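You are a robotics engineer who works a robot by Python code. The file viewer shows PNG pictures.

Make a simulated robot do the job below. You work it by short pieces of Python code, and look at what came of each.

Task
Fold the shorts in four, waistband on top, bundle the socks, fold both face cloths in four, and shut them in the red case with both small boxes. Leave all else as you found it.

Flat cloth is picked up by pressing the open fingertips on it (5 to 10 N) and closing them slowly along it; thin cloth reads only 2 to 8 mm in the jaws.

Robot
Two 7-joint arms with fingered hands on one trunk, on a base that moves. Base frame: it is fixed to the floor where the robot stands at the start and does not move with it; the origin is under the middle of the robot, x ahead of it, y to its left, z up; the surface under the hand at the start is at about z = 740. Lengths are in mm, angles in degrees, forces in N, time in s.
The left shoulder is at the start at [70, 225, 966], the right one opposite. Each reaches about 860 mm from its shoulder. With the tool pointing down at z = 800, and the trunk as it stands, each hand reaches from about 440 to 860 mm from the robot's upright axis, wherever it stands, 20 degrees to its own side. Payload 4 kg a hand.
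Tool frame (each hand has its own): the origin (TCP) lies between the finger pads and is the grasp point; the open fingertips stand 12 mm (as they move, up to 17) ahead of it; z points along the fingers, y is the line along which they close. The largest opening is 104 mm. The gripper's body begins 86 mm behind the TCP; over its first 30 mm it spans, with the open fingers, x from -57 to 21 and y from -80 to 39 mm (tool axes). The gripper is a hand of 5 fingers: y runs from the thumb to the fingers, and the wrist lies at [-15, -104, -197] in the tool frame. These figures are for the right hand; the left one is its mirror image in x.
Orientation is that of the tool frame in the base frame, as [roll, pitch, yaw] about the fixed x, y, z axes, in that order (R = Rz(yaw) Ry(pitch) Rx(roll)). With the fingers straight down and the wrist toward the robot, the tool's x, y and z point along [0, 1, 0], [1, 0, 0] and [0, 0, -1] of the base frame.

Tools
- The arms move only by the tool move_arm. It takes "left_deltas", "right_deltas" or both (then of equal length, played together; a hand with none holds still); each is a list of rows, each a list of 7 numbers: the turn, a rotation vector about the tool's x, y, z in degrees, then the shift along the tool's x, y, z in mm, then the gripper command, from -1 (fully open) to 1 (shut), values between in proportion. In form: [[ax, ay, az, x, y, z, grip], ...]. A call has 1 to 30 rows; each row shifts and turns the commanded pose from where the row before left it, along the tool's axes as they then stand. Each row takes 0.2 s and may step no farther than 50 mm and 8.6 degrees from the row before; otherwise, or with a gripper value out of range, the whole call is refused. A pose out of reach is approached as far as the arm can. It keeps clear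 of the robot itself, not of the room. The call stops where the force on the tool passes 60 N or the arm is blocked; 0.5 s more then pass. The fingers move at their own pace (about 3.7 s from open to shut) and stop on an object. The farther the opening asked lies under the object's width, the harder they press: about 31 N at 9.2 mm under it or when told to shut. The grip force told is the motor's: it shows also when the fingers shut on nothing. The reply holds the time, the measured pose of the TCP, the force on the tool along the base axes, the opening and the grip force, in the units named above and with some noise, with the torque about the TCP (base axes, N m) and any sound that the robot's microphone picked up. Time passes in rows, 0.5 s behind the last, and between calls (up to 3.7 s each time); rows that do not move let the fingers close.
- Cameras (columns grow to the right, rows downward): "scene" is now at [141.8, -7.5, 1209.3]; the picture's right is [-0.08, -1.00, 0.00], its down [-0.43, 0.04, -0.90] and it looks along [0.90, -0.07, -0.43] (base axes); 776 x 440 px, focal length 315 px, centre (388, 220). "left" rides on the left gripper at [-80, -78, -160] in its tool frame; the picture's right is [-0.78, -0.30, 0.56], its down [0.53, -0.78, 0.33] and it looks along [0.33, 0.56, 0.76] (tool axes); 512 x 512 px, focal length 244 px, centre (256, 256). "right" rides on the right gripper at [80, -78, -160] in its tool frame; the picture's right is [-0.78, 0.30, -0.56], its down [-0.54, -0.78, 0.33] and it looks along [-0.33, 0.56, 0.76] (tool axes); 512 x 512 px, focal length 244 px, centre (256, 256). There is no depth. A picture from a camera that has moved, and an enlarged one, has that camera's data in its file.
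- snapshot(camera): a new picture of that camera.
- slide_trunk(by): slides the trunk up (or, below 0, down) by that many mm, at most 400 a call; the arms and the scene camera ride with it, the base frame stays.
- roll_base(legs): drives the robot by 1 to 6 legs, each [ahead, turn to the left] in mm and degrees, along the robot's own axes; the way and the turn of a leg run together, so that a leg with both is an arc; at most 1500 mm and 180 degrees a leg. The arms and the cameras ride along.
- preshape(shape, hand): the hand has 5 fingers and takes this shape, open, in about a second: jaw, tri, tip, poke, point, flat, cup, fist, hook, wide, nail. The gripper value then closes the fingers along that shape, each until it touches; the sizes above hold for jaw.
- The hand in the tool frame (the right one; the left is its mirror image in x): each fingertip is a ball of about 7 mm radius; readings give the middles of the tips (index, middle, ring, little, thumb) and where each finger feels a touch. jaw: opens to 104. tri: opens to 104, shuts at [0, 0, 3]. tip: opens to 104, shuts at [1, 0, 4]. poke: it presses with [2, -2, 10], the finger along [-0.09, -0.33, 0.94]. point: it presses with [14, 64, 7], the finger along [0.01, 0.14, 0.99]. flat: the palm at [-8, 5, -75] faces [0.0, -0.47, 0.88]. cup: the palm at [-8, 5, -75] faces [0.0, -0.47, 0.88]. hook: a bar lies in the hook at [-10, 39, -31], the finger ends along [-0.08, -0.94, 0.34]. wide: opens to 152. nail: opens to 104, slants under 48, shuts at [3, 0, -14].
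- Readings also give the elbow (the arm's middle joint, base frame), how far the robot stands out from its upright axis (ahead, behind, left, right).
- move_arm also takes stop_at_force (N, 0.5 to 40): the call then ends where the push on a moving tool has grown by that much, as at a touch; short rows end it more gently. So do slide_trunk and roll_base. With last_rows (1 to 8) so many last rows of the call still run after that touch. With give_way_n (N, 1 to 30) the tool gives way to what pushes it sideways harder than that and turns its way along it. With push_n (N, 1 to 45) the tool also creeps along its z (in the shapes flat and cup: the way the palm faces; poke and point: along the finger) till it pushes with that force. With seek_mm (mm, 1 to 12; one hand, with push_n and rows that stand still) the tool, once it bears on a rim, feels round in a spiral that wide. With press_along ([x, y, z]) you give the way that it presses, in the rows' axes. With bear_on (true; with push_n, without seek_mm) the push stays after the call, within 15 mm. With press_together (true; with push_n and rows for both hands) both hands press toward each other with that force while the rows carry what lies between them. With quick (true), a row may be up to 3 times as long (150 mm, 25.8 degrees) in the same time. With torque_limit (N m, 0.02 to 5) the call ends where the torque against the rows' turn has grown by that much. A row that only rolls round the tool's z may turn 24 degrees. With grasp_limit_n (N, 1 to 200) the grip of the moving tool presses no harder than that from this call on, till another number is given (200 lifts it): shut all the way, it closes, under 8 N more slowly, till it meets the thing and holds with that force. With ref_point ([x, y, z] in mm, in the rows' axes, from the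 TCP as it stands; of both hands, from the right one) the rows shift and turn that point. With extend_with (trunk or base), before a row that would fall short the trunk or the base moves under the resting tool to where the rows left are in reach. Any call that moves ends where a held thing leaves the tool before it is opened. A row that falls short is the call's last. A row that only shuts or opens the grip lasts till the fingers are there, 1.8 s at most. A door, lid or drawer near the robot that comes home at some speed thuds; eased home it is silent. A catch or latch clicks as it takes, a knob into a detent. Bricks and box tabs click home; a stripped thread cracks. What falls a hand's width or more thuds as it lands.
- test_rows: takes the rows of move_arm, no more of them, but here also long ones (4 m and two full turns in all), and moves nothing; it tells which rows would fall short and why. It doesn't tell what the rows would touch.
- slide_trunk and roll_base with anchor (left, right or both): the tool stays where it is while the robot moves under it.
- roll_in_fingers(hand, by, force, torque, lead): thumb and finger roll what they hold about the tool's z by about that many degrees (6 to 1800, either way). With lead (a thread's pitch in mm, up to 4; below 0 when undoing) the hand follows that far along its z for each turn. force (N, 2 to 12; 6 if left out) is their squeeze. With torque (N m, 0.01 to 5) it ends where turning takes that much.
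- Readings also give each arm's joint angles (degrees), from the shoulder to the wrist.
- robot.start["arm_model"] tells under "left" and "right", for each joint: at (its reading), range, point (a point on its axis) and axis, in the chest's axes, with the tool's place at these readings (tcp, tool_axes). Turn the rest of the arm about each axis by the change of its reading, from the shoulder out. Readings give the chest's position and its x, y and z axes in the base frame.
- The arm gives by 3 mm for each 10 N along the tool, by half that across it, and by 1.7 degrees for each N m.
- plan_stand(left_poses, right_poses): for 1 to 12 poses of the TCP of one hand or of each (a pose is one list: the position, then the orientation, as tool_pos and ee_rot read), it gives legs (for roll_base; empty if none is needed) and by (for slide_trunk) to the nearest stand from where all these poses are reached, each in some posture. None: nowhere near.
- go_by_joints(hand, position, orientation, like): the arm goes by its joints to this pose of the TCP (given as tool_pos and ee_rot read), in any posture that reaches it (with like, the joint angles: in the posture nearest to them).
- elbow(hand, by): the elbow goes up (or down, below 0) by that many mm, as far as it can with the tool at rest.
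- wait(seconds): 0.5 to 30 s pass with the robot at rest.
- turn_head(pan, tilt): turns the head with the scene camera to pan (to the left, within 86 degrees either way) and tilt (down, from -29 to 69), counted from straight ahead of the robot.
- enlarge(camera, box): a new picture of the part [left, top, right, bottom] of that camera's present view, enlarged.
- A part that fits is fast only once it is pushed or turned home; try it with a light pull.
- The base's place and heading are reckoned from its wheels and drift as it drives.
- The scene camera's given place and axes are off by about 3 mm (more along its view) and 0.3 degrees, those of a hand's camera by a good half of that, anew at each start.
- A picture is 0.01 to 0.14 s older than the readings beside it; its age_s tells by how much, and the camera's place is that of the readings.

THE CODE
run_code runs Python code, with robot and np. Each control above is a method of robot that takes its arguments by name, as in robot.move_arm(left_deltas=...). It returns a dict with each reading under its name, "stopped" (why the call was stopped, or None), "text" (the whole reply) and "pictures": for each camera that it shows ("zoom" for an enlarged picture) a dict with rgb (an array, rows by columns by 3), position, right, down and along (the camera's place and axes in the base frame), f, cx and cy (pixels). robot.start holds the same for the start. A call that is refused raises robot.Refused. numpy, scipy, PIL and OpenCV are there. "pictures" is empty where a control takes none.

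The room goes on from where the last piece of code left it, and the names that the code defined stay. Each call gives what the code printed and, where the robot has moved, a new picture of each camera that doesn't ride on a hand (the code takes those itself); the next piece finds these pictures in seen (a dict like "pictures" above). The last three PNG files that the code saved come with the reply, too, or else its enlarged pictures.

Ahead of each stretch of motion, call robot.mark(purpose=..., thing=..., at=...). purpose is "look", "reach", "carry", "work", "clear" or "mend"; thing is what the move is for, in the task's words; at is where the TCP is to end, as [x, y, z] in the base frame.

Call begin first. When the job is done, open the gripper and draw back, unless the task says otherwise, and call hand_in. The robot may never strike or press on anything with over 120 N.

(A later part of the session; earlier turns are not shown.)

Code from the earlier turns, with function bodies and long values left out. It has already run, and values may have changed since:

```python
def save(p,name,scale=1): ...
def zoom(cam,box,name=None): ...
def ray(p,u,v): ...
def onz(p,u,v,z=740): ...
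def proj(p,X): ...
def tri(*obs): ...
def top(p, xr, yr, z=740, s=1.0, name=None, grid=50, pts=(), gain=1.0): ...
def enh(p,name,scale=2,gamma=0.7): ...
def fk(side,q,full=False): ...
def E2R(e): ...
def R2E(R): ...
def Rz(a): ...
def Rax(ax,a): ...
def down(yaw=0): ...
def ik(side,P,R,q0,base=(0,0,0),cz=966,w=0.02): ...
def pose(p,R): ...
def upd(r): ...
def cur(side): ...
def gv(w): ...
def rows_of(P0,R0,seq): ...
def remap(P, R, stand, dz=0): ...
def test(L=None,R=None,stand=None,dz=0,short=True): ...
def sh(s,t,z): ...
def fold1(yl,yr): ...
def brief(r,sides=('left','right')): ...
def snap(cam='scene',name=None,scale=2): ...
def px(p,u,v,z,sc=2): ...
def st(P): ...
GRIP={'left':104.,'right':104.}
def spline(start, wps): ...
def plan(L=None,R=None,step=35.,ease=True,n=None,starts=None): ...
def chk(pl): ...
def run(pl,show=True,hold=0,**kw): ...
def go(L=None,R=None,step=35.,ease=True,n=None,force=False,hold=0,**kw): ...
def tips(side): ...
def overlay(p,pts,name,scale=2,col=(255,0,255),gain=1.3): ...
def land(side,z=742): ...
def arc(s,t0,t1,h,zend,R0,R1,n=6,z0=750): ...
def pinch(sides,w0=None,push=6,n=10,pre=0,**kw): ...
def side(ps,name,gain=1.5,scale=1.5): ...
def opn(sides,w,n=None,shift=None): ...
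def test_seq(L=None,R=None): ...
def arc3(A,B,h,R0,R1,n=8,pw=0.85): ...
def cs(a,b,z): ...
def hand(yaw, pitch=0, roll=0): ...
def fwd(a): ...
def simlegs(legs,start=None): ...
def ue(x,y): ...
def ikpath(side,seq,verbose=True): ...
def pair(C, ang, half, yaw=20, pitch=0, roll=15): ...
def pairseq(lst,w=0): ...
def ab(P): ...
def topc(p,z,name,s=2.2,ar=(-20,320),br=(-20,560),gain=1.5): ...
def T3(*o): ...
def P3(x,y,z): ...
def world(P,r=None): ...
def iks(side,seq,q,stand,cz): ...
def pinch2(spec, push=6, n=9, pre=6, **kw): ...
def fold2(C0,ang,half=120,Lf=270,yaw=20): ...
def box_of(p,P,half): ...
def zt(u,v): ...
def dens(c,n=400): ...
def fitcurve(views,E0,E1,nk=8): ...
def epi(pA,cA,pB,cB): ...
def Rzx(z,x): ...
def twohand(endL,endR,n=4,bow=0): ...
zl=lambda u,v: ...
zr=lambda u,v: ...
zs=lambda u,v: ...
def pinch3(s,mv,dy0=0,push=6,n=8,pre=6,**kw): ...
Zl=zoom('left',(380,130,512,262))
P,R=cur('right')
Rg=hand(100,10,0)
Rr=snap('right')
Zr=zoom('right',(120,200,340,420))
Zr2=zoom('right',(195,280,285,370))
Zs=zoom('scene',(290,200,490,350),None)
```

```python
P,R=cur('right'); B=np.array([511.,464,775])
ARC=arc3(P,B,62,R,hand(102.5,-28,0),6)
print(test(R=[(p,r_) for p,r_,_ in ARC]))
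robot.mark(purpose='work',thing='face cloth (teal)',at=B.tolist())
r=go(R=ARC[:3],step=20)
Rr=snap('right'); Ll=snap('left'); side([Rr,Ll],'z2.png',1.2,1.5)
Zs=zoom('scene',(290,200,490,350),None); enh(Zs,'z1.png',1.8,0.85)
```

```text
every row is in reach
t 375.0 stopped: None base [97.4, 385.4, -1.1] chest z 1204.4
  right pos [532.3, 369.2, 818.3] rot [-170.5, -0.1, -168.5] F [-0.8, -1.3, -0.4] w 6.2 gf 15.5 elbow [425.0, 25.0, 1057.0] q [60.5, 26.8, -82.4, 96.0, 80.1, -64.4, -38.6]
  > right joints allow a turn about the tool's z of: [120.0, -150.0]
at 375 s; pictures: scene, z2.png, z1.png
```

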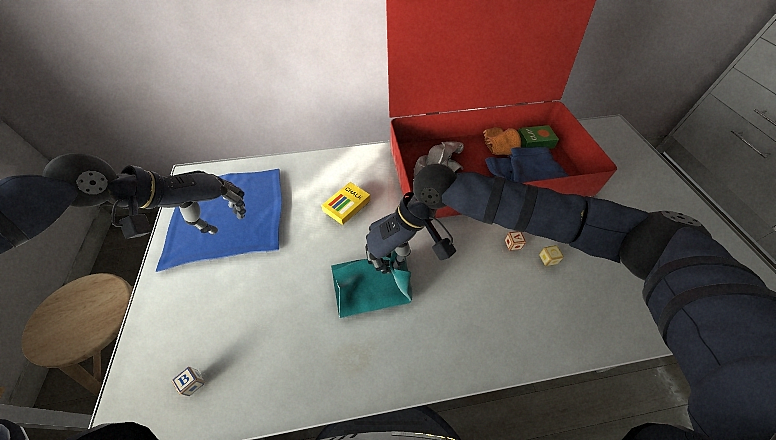

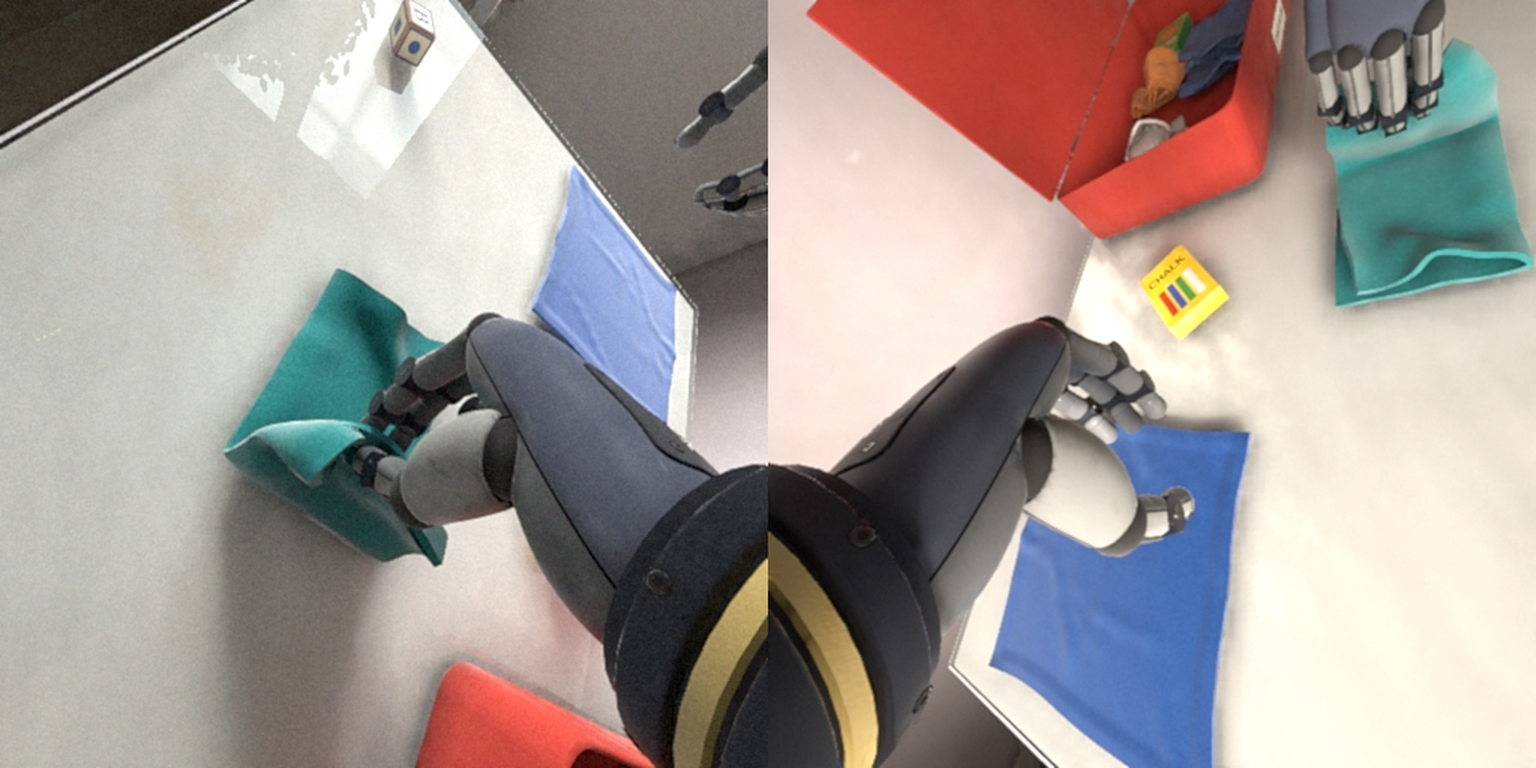

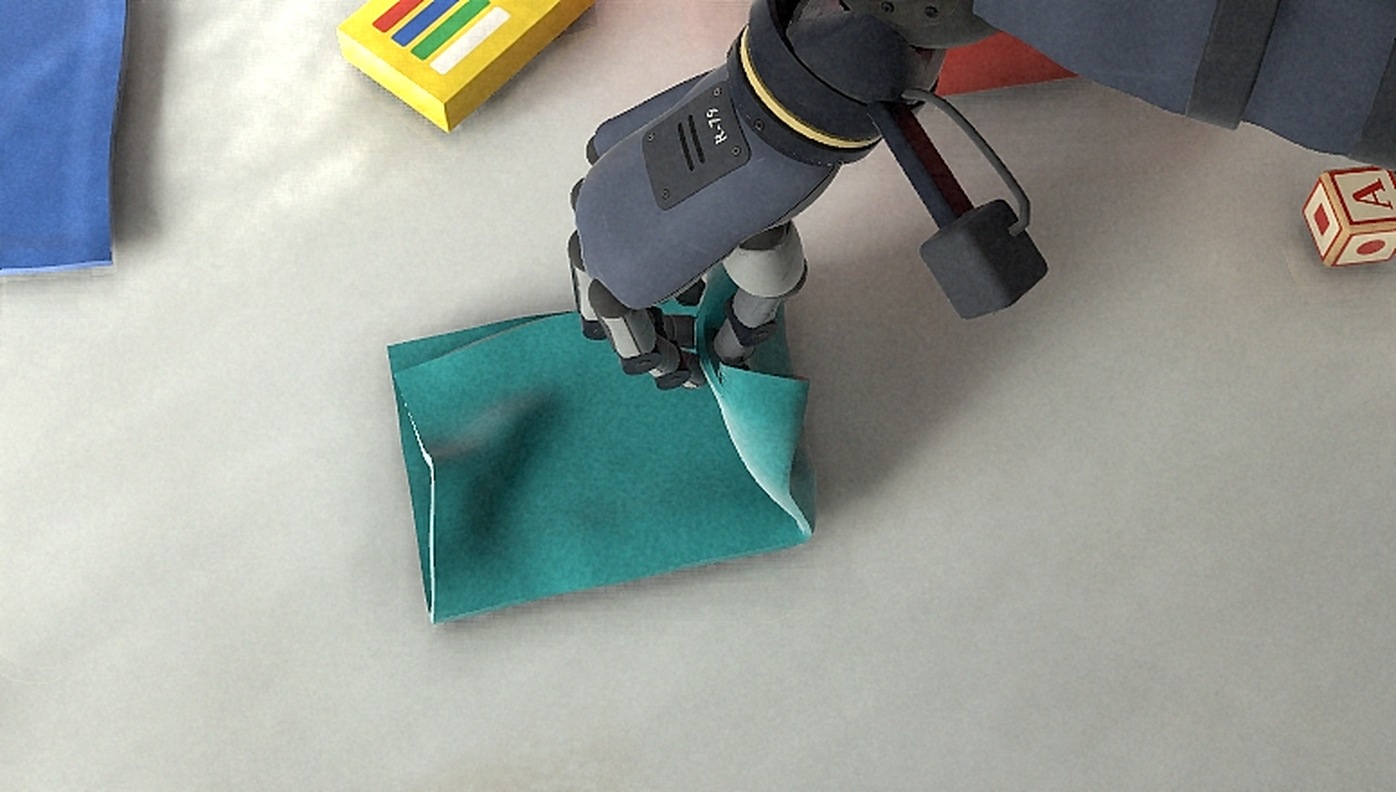

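```python
r=go(R=ARC[3:],step=18,hold=1)
Rr=snap('right'); Zr=zoom('right',(120,200,380,460)); Zl=zoom('left',(360,90,512,242)); side([Zr,Zl],'z2.png',1.2,1.5)
Zs=zoom('scene',(290,200,490,350),None); enh(Zs,'z1.png',1.8,0.85)
top(Zs,(400,640),(320,560),z=752,s=4,name='t.png',grid=20,gain=1.3)
```

```text
t 377.5 stopped: None base [97.4, 385.4, -1.1] chest z 1204.4
  right pos [511.5, 464.8, 774.9] rot [-152.2, 0.2, -167.8] F [-0.7, -2.4, -0.9] w 2.9 gf 16.1 elbow [454.0, 169.0, 1050.0] q [62.2, 1.1, -92.8, 79.4, 66.5, -73.6, -23.1]
  > right joints allow a turn about the tool's z of: [110.0, -50.0]
at 378 s; pictures: scene, z2.png, z1.png, t.png
```

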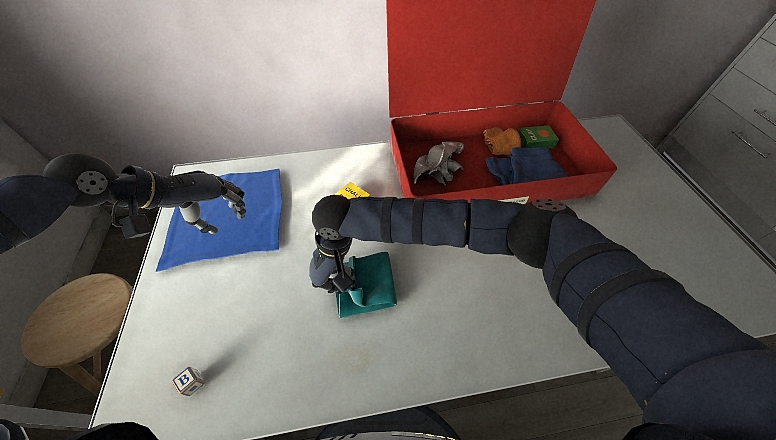

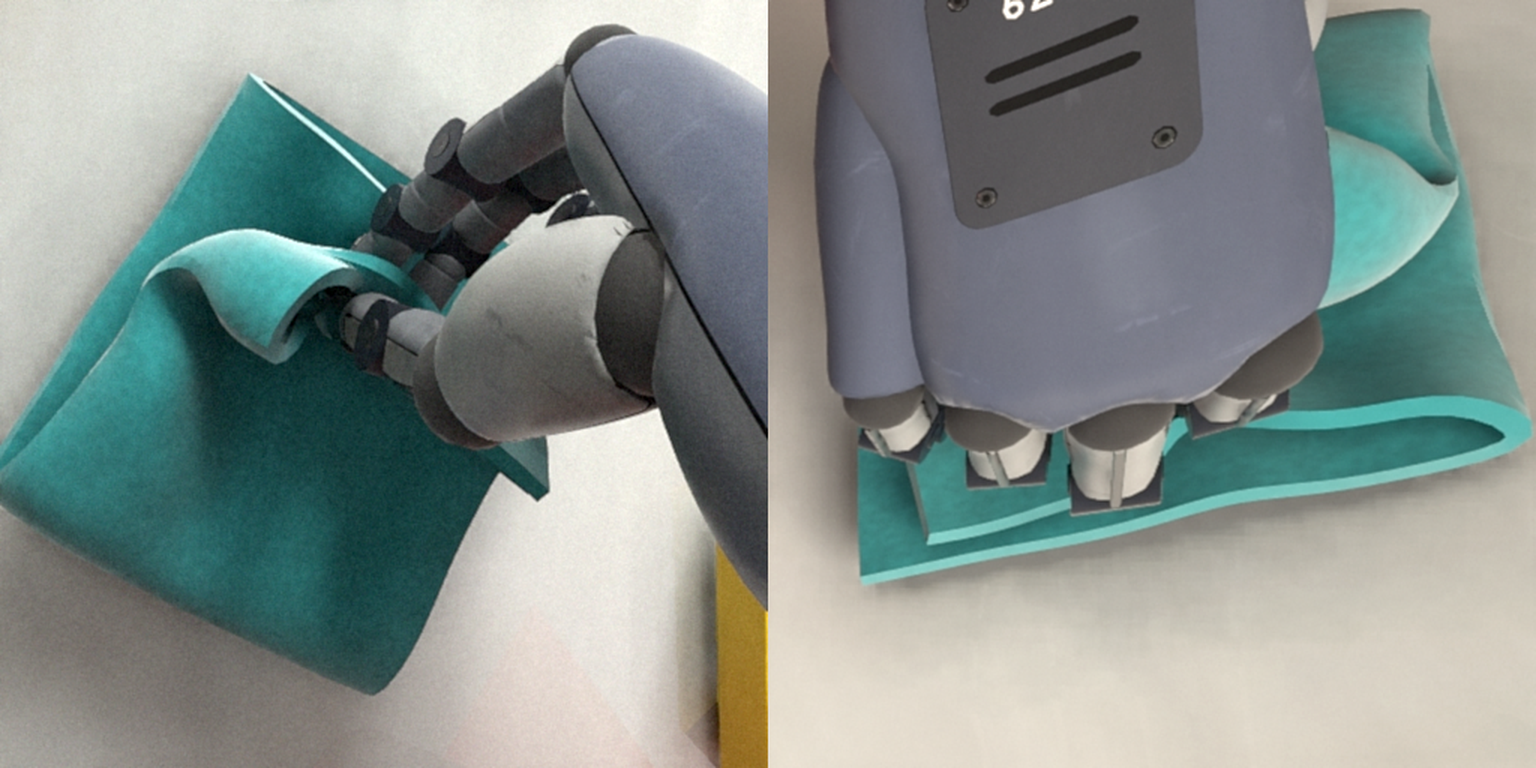

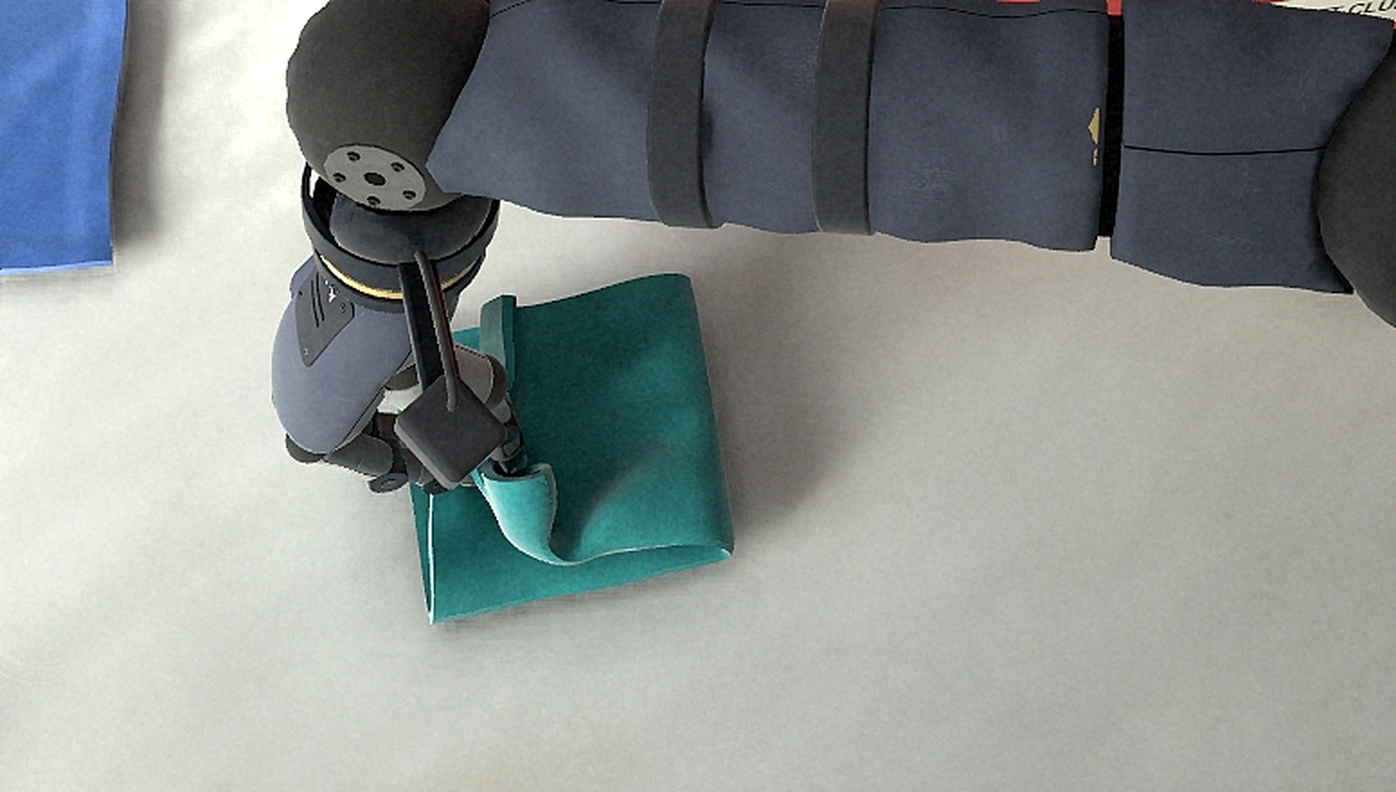

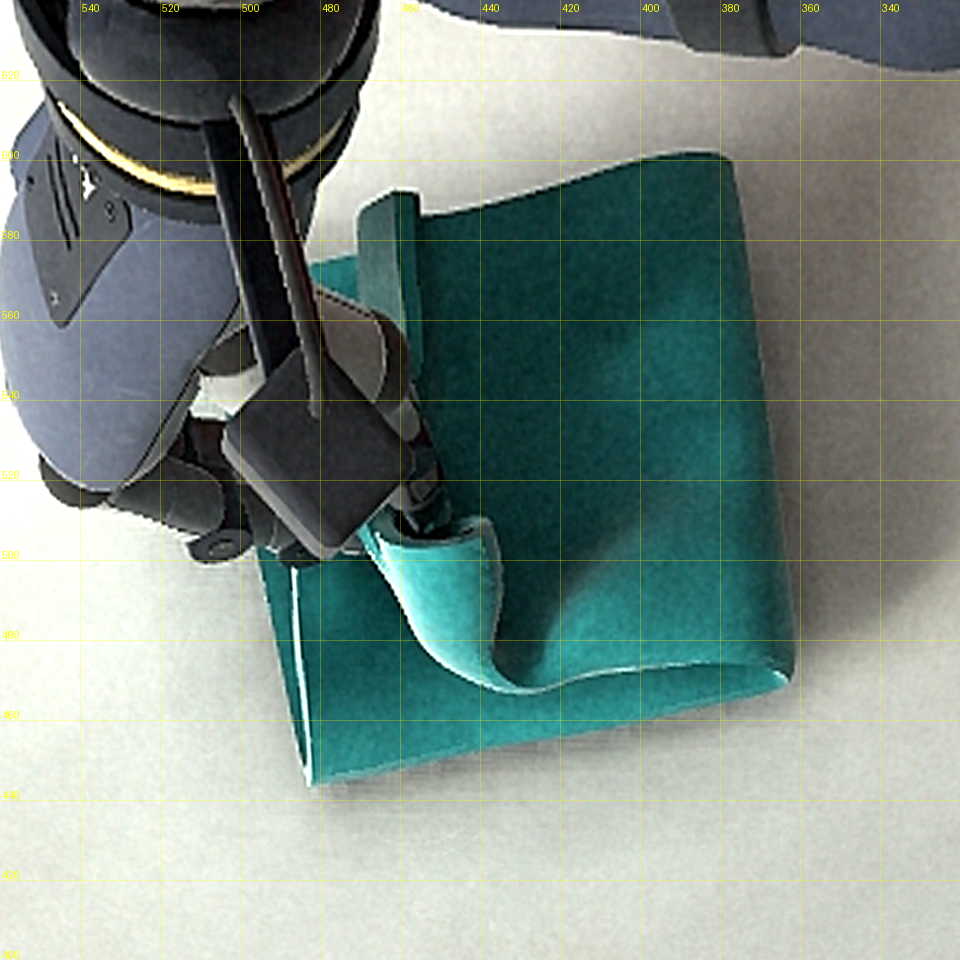

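```python
P,R=cur('right')
robot.mark(purpose='clear',thing='face cloth (teal)',at=[470,470,850])
r=go(R=[(P+[-5,2,0],R,24)],n=2,hold=3)
P,R=cur('right'); d=fwd(102.5)
r=go(R=[(P+d*24+[0,0,4],R,26),(P+d*46+[-3,0,22],hand(98,-22,0),32),(P+d*40+[-15,0,65],hand(75,-8,0),44),(np.array([468.,462,845]),hand(40,5,0),44)],step=24)
Rr=snap('right'); Zl=zoom('left',(360,90,512,242)); side([Rr,Zl],'z2.png',1.2,1.5)
Zs=zoom('scene',(290,200,490,350),None); enh(Zs,'z1.png',1.8,0.85)
top(Rr,(400,640),(320,560),z=760,s=4,name='t.png',grid=20,gain=1.3)
```

```text
t 378.6 stopped: None base [97.4, 385.4, -1.1] chest z 1204.4
  right pos [506.9, 466.7, 774.8] rot [-152.2, 0.2, -167.8] F [0.2, -2.1, -1.6] w 24.7 gf 0.0 elbow [453.0, 170.0, 1049.0] q [62.0, 1.0, -92.9, 80.1, 66.2, -73.7, -22.3]
  > left_mean force: [0.46, -0.97, -1.49]
  > right_mean force: [0.06, -2.1, -1.56]
  > right joints allow a turn about the tool's z of: [110.0, -50.0]
t 383.1 stopped: None base [97.4, 385.4, -1.1] chest z 1204.5
  right pos [467.9, 461.8, 845.5] rot [175.2, 0.0, 130.2] F [-0.4, -0.2, -0.2] w 43.7 gf 0.2 elbow [383.0, 67.0, 977.0] q [44.0, 19.3, -82.4, 120.7, 14.8, -76.6, 52.3]
  > right joints allow a turn about the tool's z of: [60.0, -230.0]
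at 383 s; pictures: scene, z2.png, z1.png, t.png
```

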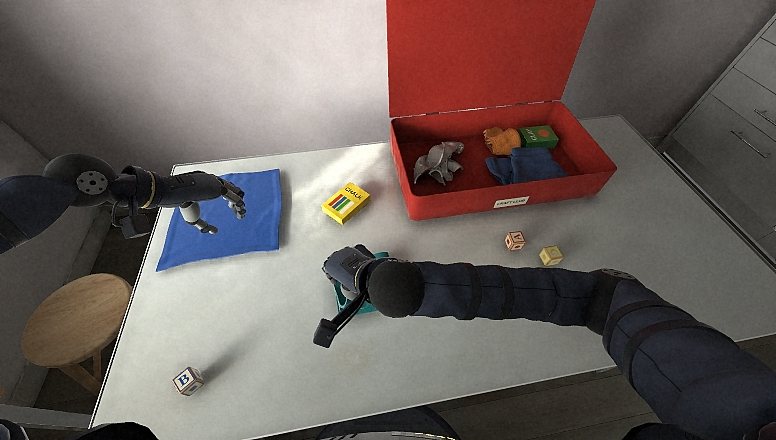

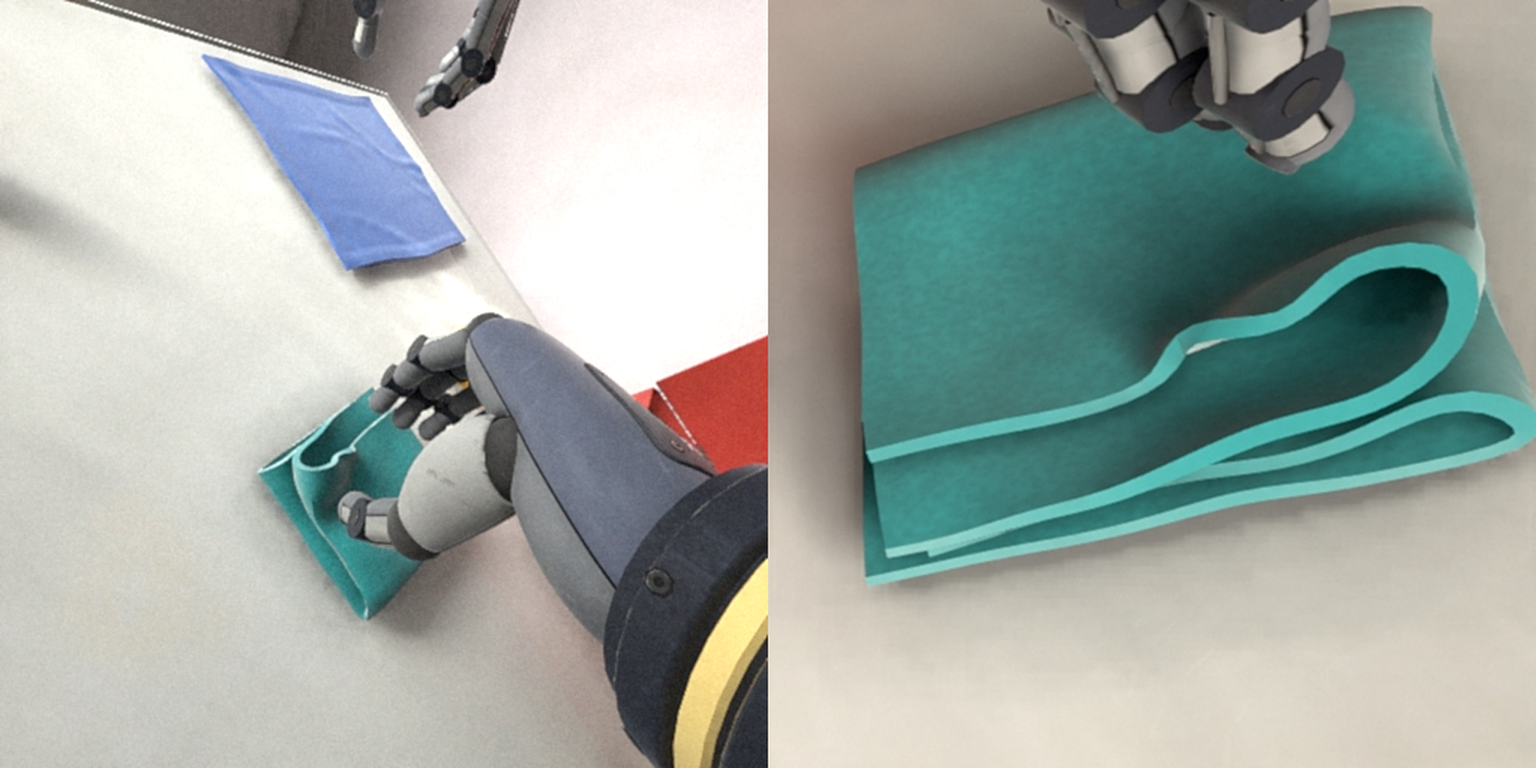

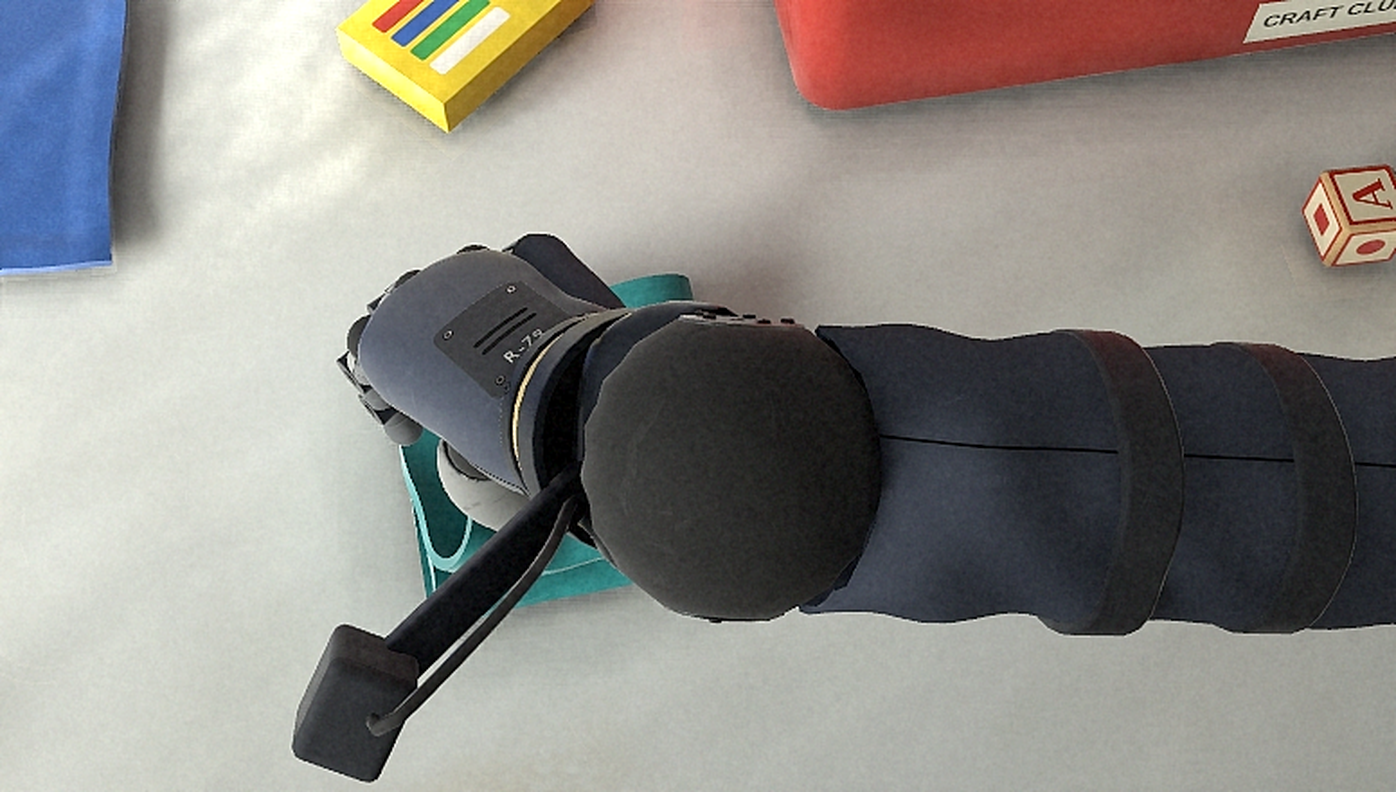

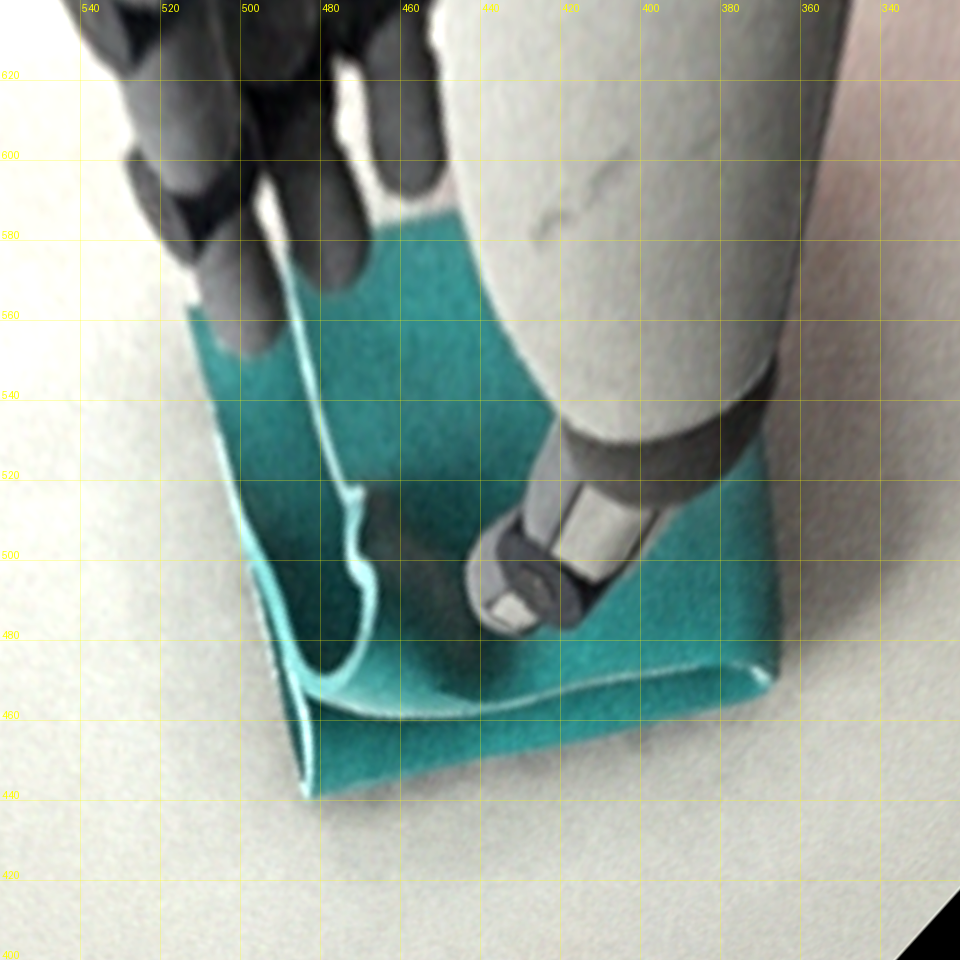

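```python
Rg=hand(14,15,0); G=np.array([470.,434,772])
robot.mark(purpose='reach',thing='face cloth (teal)',at=G.tolist())
r=go(R=[(G+[-3,4,35],hand(20,13,0),40),(G,Rg,40)],step=22)
print(tips('right').round(1))
Zr=zoom('right',(120,200,340,420)); Zl=zoom('left',(360,90,512,242)); side([Zr,Zl],'z2.png',1.2,1.5)
top(Zr,(400,600),(340,540),z=750,s=4,name='t.png',grid=20,gain=1.3,pts=land('right'))
```

```text
t 385.5 stopped: None base [97.4, 385.4, -1.1] chest z 1205.1
  right pos [469.3, 434.1, 771.8] rot [164.8, -0.1, 103.9] F [0.6, 0.2, -0.7] w 40.3 gf 0.0 elbow [313.0, 72.0, 925.0] q [28.4, 18.5, -87.9, 113.3, -21.4, -81.9, 77.2]
  > right joints allow a turn about the tool's z of: [70.0, -100.0]
[[493.7 446.  774.7]
 [497.9 429.8 774.9]
 [501.8 413.5 779.1]
 [504.8 398.6 793.1]
 [443.9 428.  761.3]]
at 385 s; pictures: scene, z2.png, t.png
```

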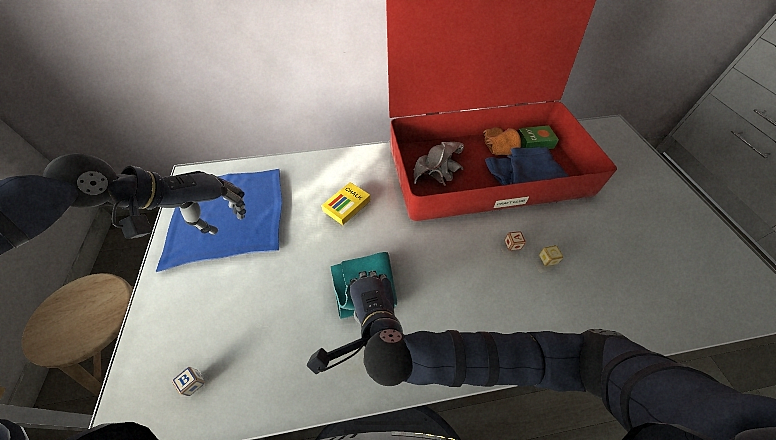

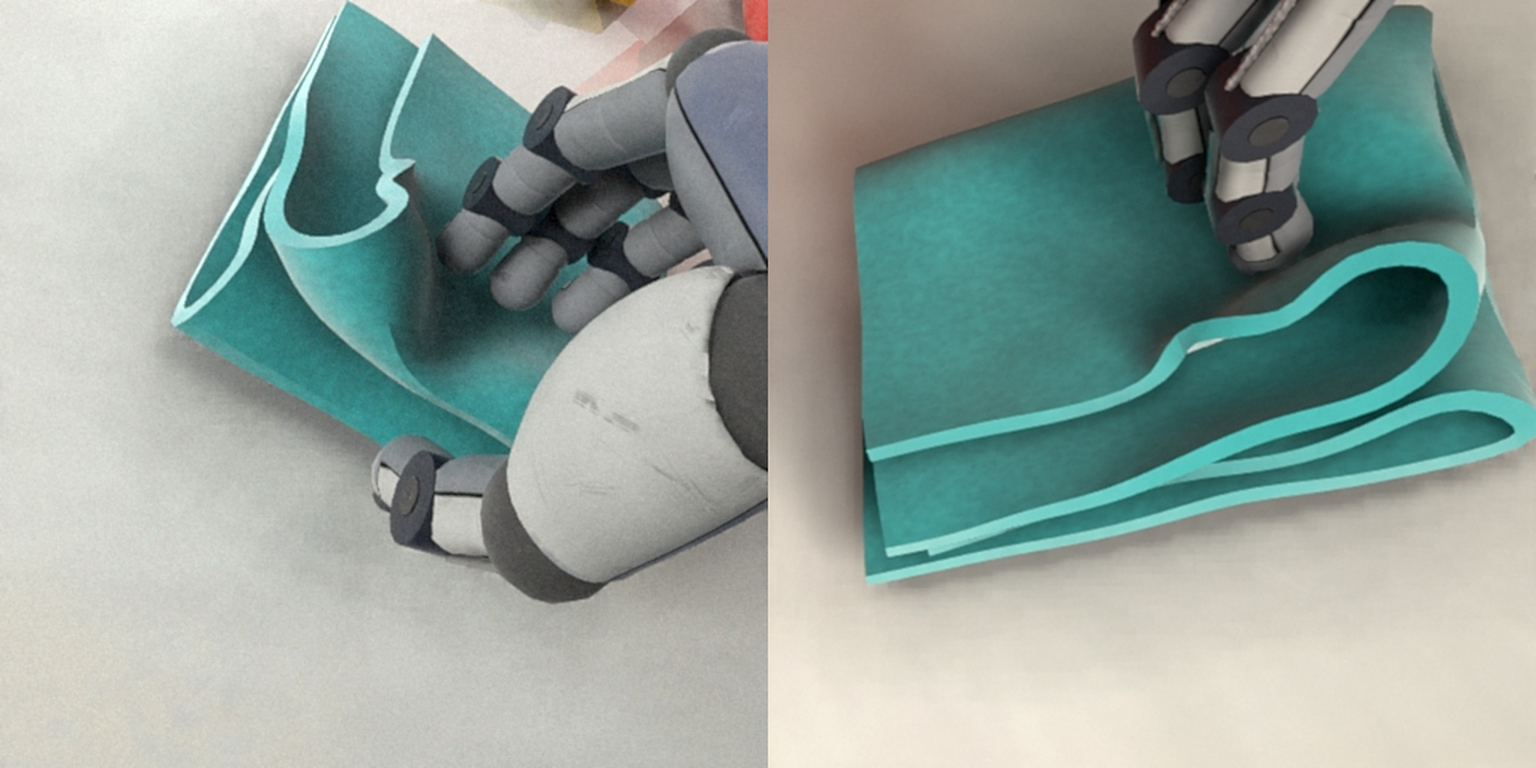

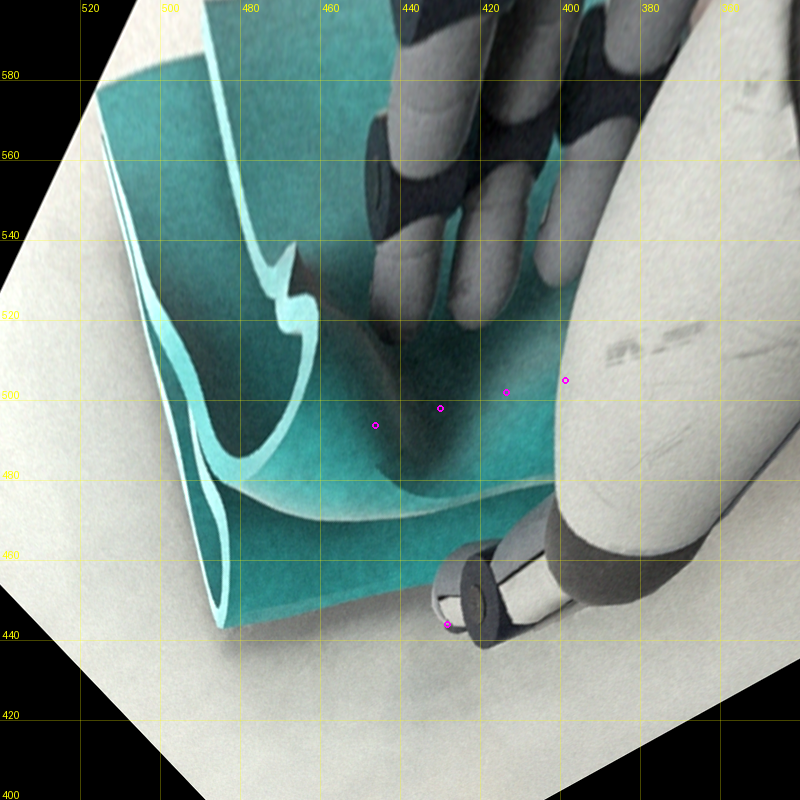

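```python
r=pinch3('right',-14,dy0=-3,push=9,pre=6,n=8,grasp_limit_n=12)
print(tips('right').round(1))
Zr=zoom('right',(120,200,340,420)); Zl=zoom('left',(360,90,512,242)); side([Zr,Zl],'z2.png',1.2,1.5)
```

```text
t 389.2 stopped: None base [97.4, 385.4, -1.1] chest z 1205.2
  right pos [460.0, 432.7, 756.9] rot [164.0, -0.1, 103.9] F [3.6, -0.5, 12.8] w 17.4 gf 12.2 elbow [301.0, 70.0, 919.0] q [26.2, 19.0, -88.9, 111.8, -25.1, -80.2, 78.8]
  > left_mean force: [0.69, 0.43, -2.33]
  > right_mean force: [3.67, -0.04, 12.51]
  > right joints allow a turn about the tool's z of: [70.0, -110.0]
[[6.3, 14.1, 3.2], [-10.9, 15.4, 3.2], [-28.2, 12.8, 1.0], [-43.1, 12.6, -13.3], [0.3, -6.1, 0.9]]
[[472.5 442.3 757.7]
 [477.8 425.9 758. ]
 [479.  408.3 759.4]
 [478.6 392.9 773.1]
 [454.5 431.6 754.4]]
at 389 s; pictures: scene, z2.png
```

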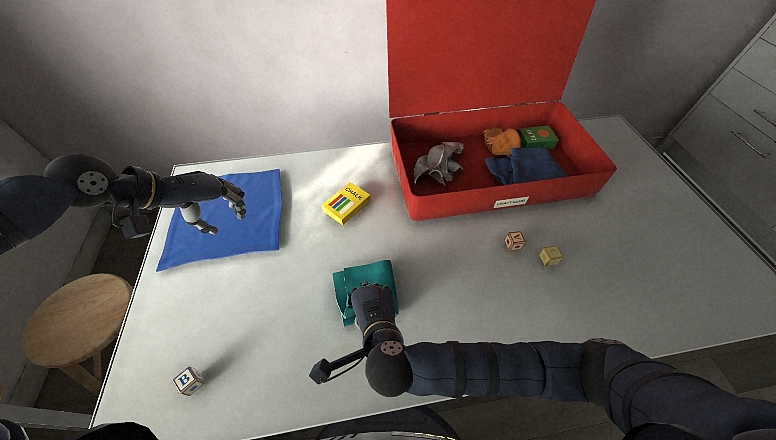

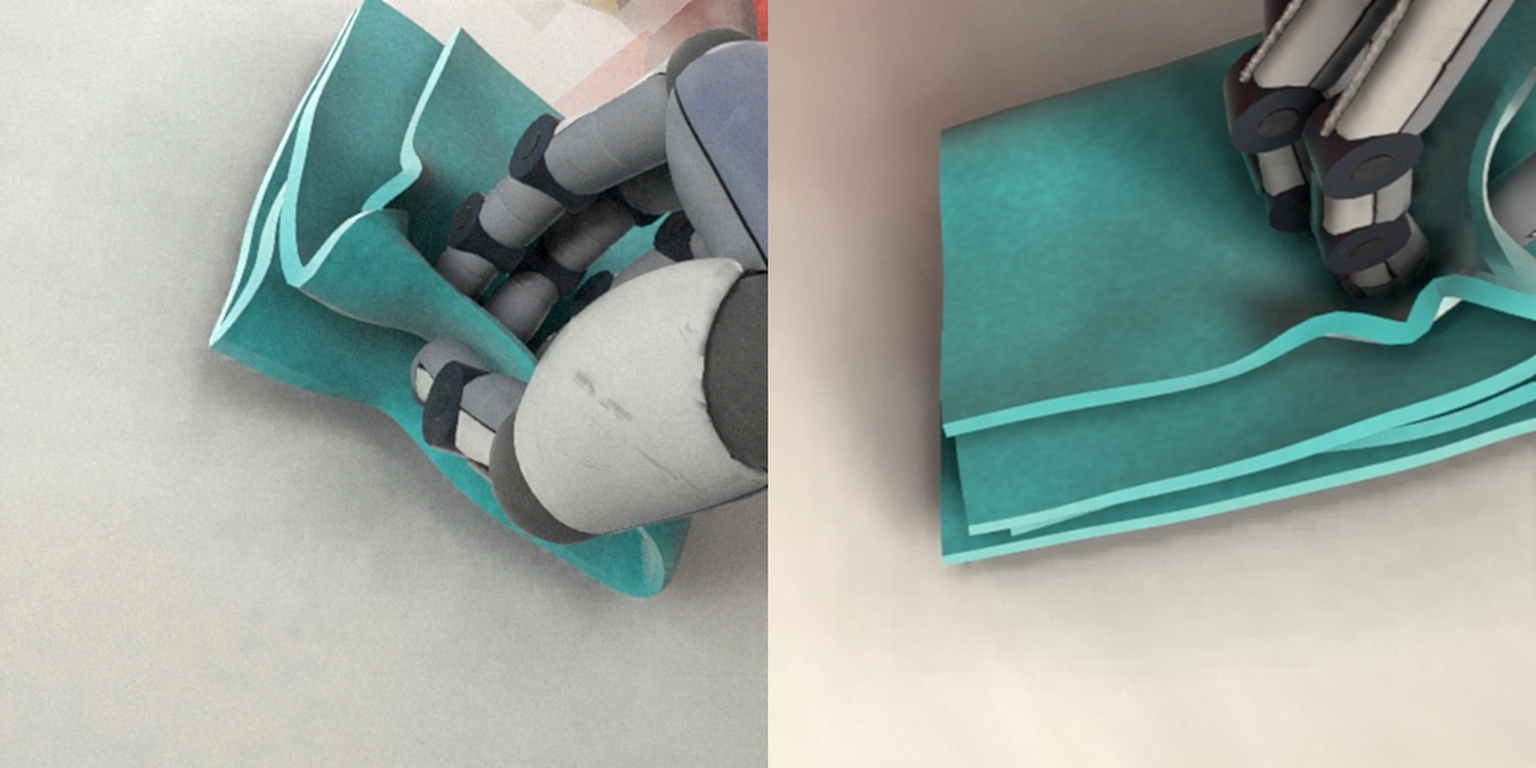

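```python
P,R=cur('right'); d=fwd(14)
robot.mark(purpose='mend',thing='face cloth (teal)',at=[512,382,815])
r=go(R=[(P-d*4+[0,2,5],R,22),(P-d*18+[0,5,8],R,34),(P-d*36+[0,8,12],hand(14,12,0),36)],n=7)
P,R=cur('right')
r=go(R=[(P+[0,-4,35],hand(25,12,0),38),(np.array([470.,405,822]),hand(65,14,0),38),(np.array([510.,378,812]),hand(97,16,0),38)],step=30)
Rr=snap('right'); Zr=zoom('right',(90,150,340,400)); Zl=zoom('left',(372,80,512,220)); side([Zr,Zl],'z2.png',1.2,1.5)
Zs=zoom('scene',(290,200,490,350),None); enh(Zs,'z1.png',1.8,0.85)
top(Zr,(400,620),(320,540),z=754,s=4,name='t.png',grid=20,gain=1.3,pts=land('right'))
```

```text
t 391.1 stopped: None base [97.4, 385.4, -1.1] chest z 1205.1
  right pos [424.0, 430.9, 762.8] rot [168.8, -0.2, 103.8] F [1.1, 0.1, -0.1] w 36.4 gf 0.1 elbow [288.0, 72.0, 913.0] q [23.6, 18.7, -88.7, 116.5, -22.6, -85.5, 75.9]
  > right joints allow a turn about the tool's z of: [60.0, -110.0]
t 395.1 stopped: None base [97.4, 385.4, -1.1] chest z 1206.7
  right pos [510.0, 377.5, 811.8] rot [164.2, 0.0, -172.7] F [-0.2, 1.0, 0.3] w 38.0 gf 0.2 elbow [476.0, 62.0, 1228.0] q [96.9, 18.4, -147.2, 97.4, 40.2, 24.0, 33.5]
  > right joints allow a turn about the tool's z of: [190.0, -260.0]
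at 395 s; pictures: scene, z2.png, z1.png, t.png
```

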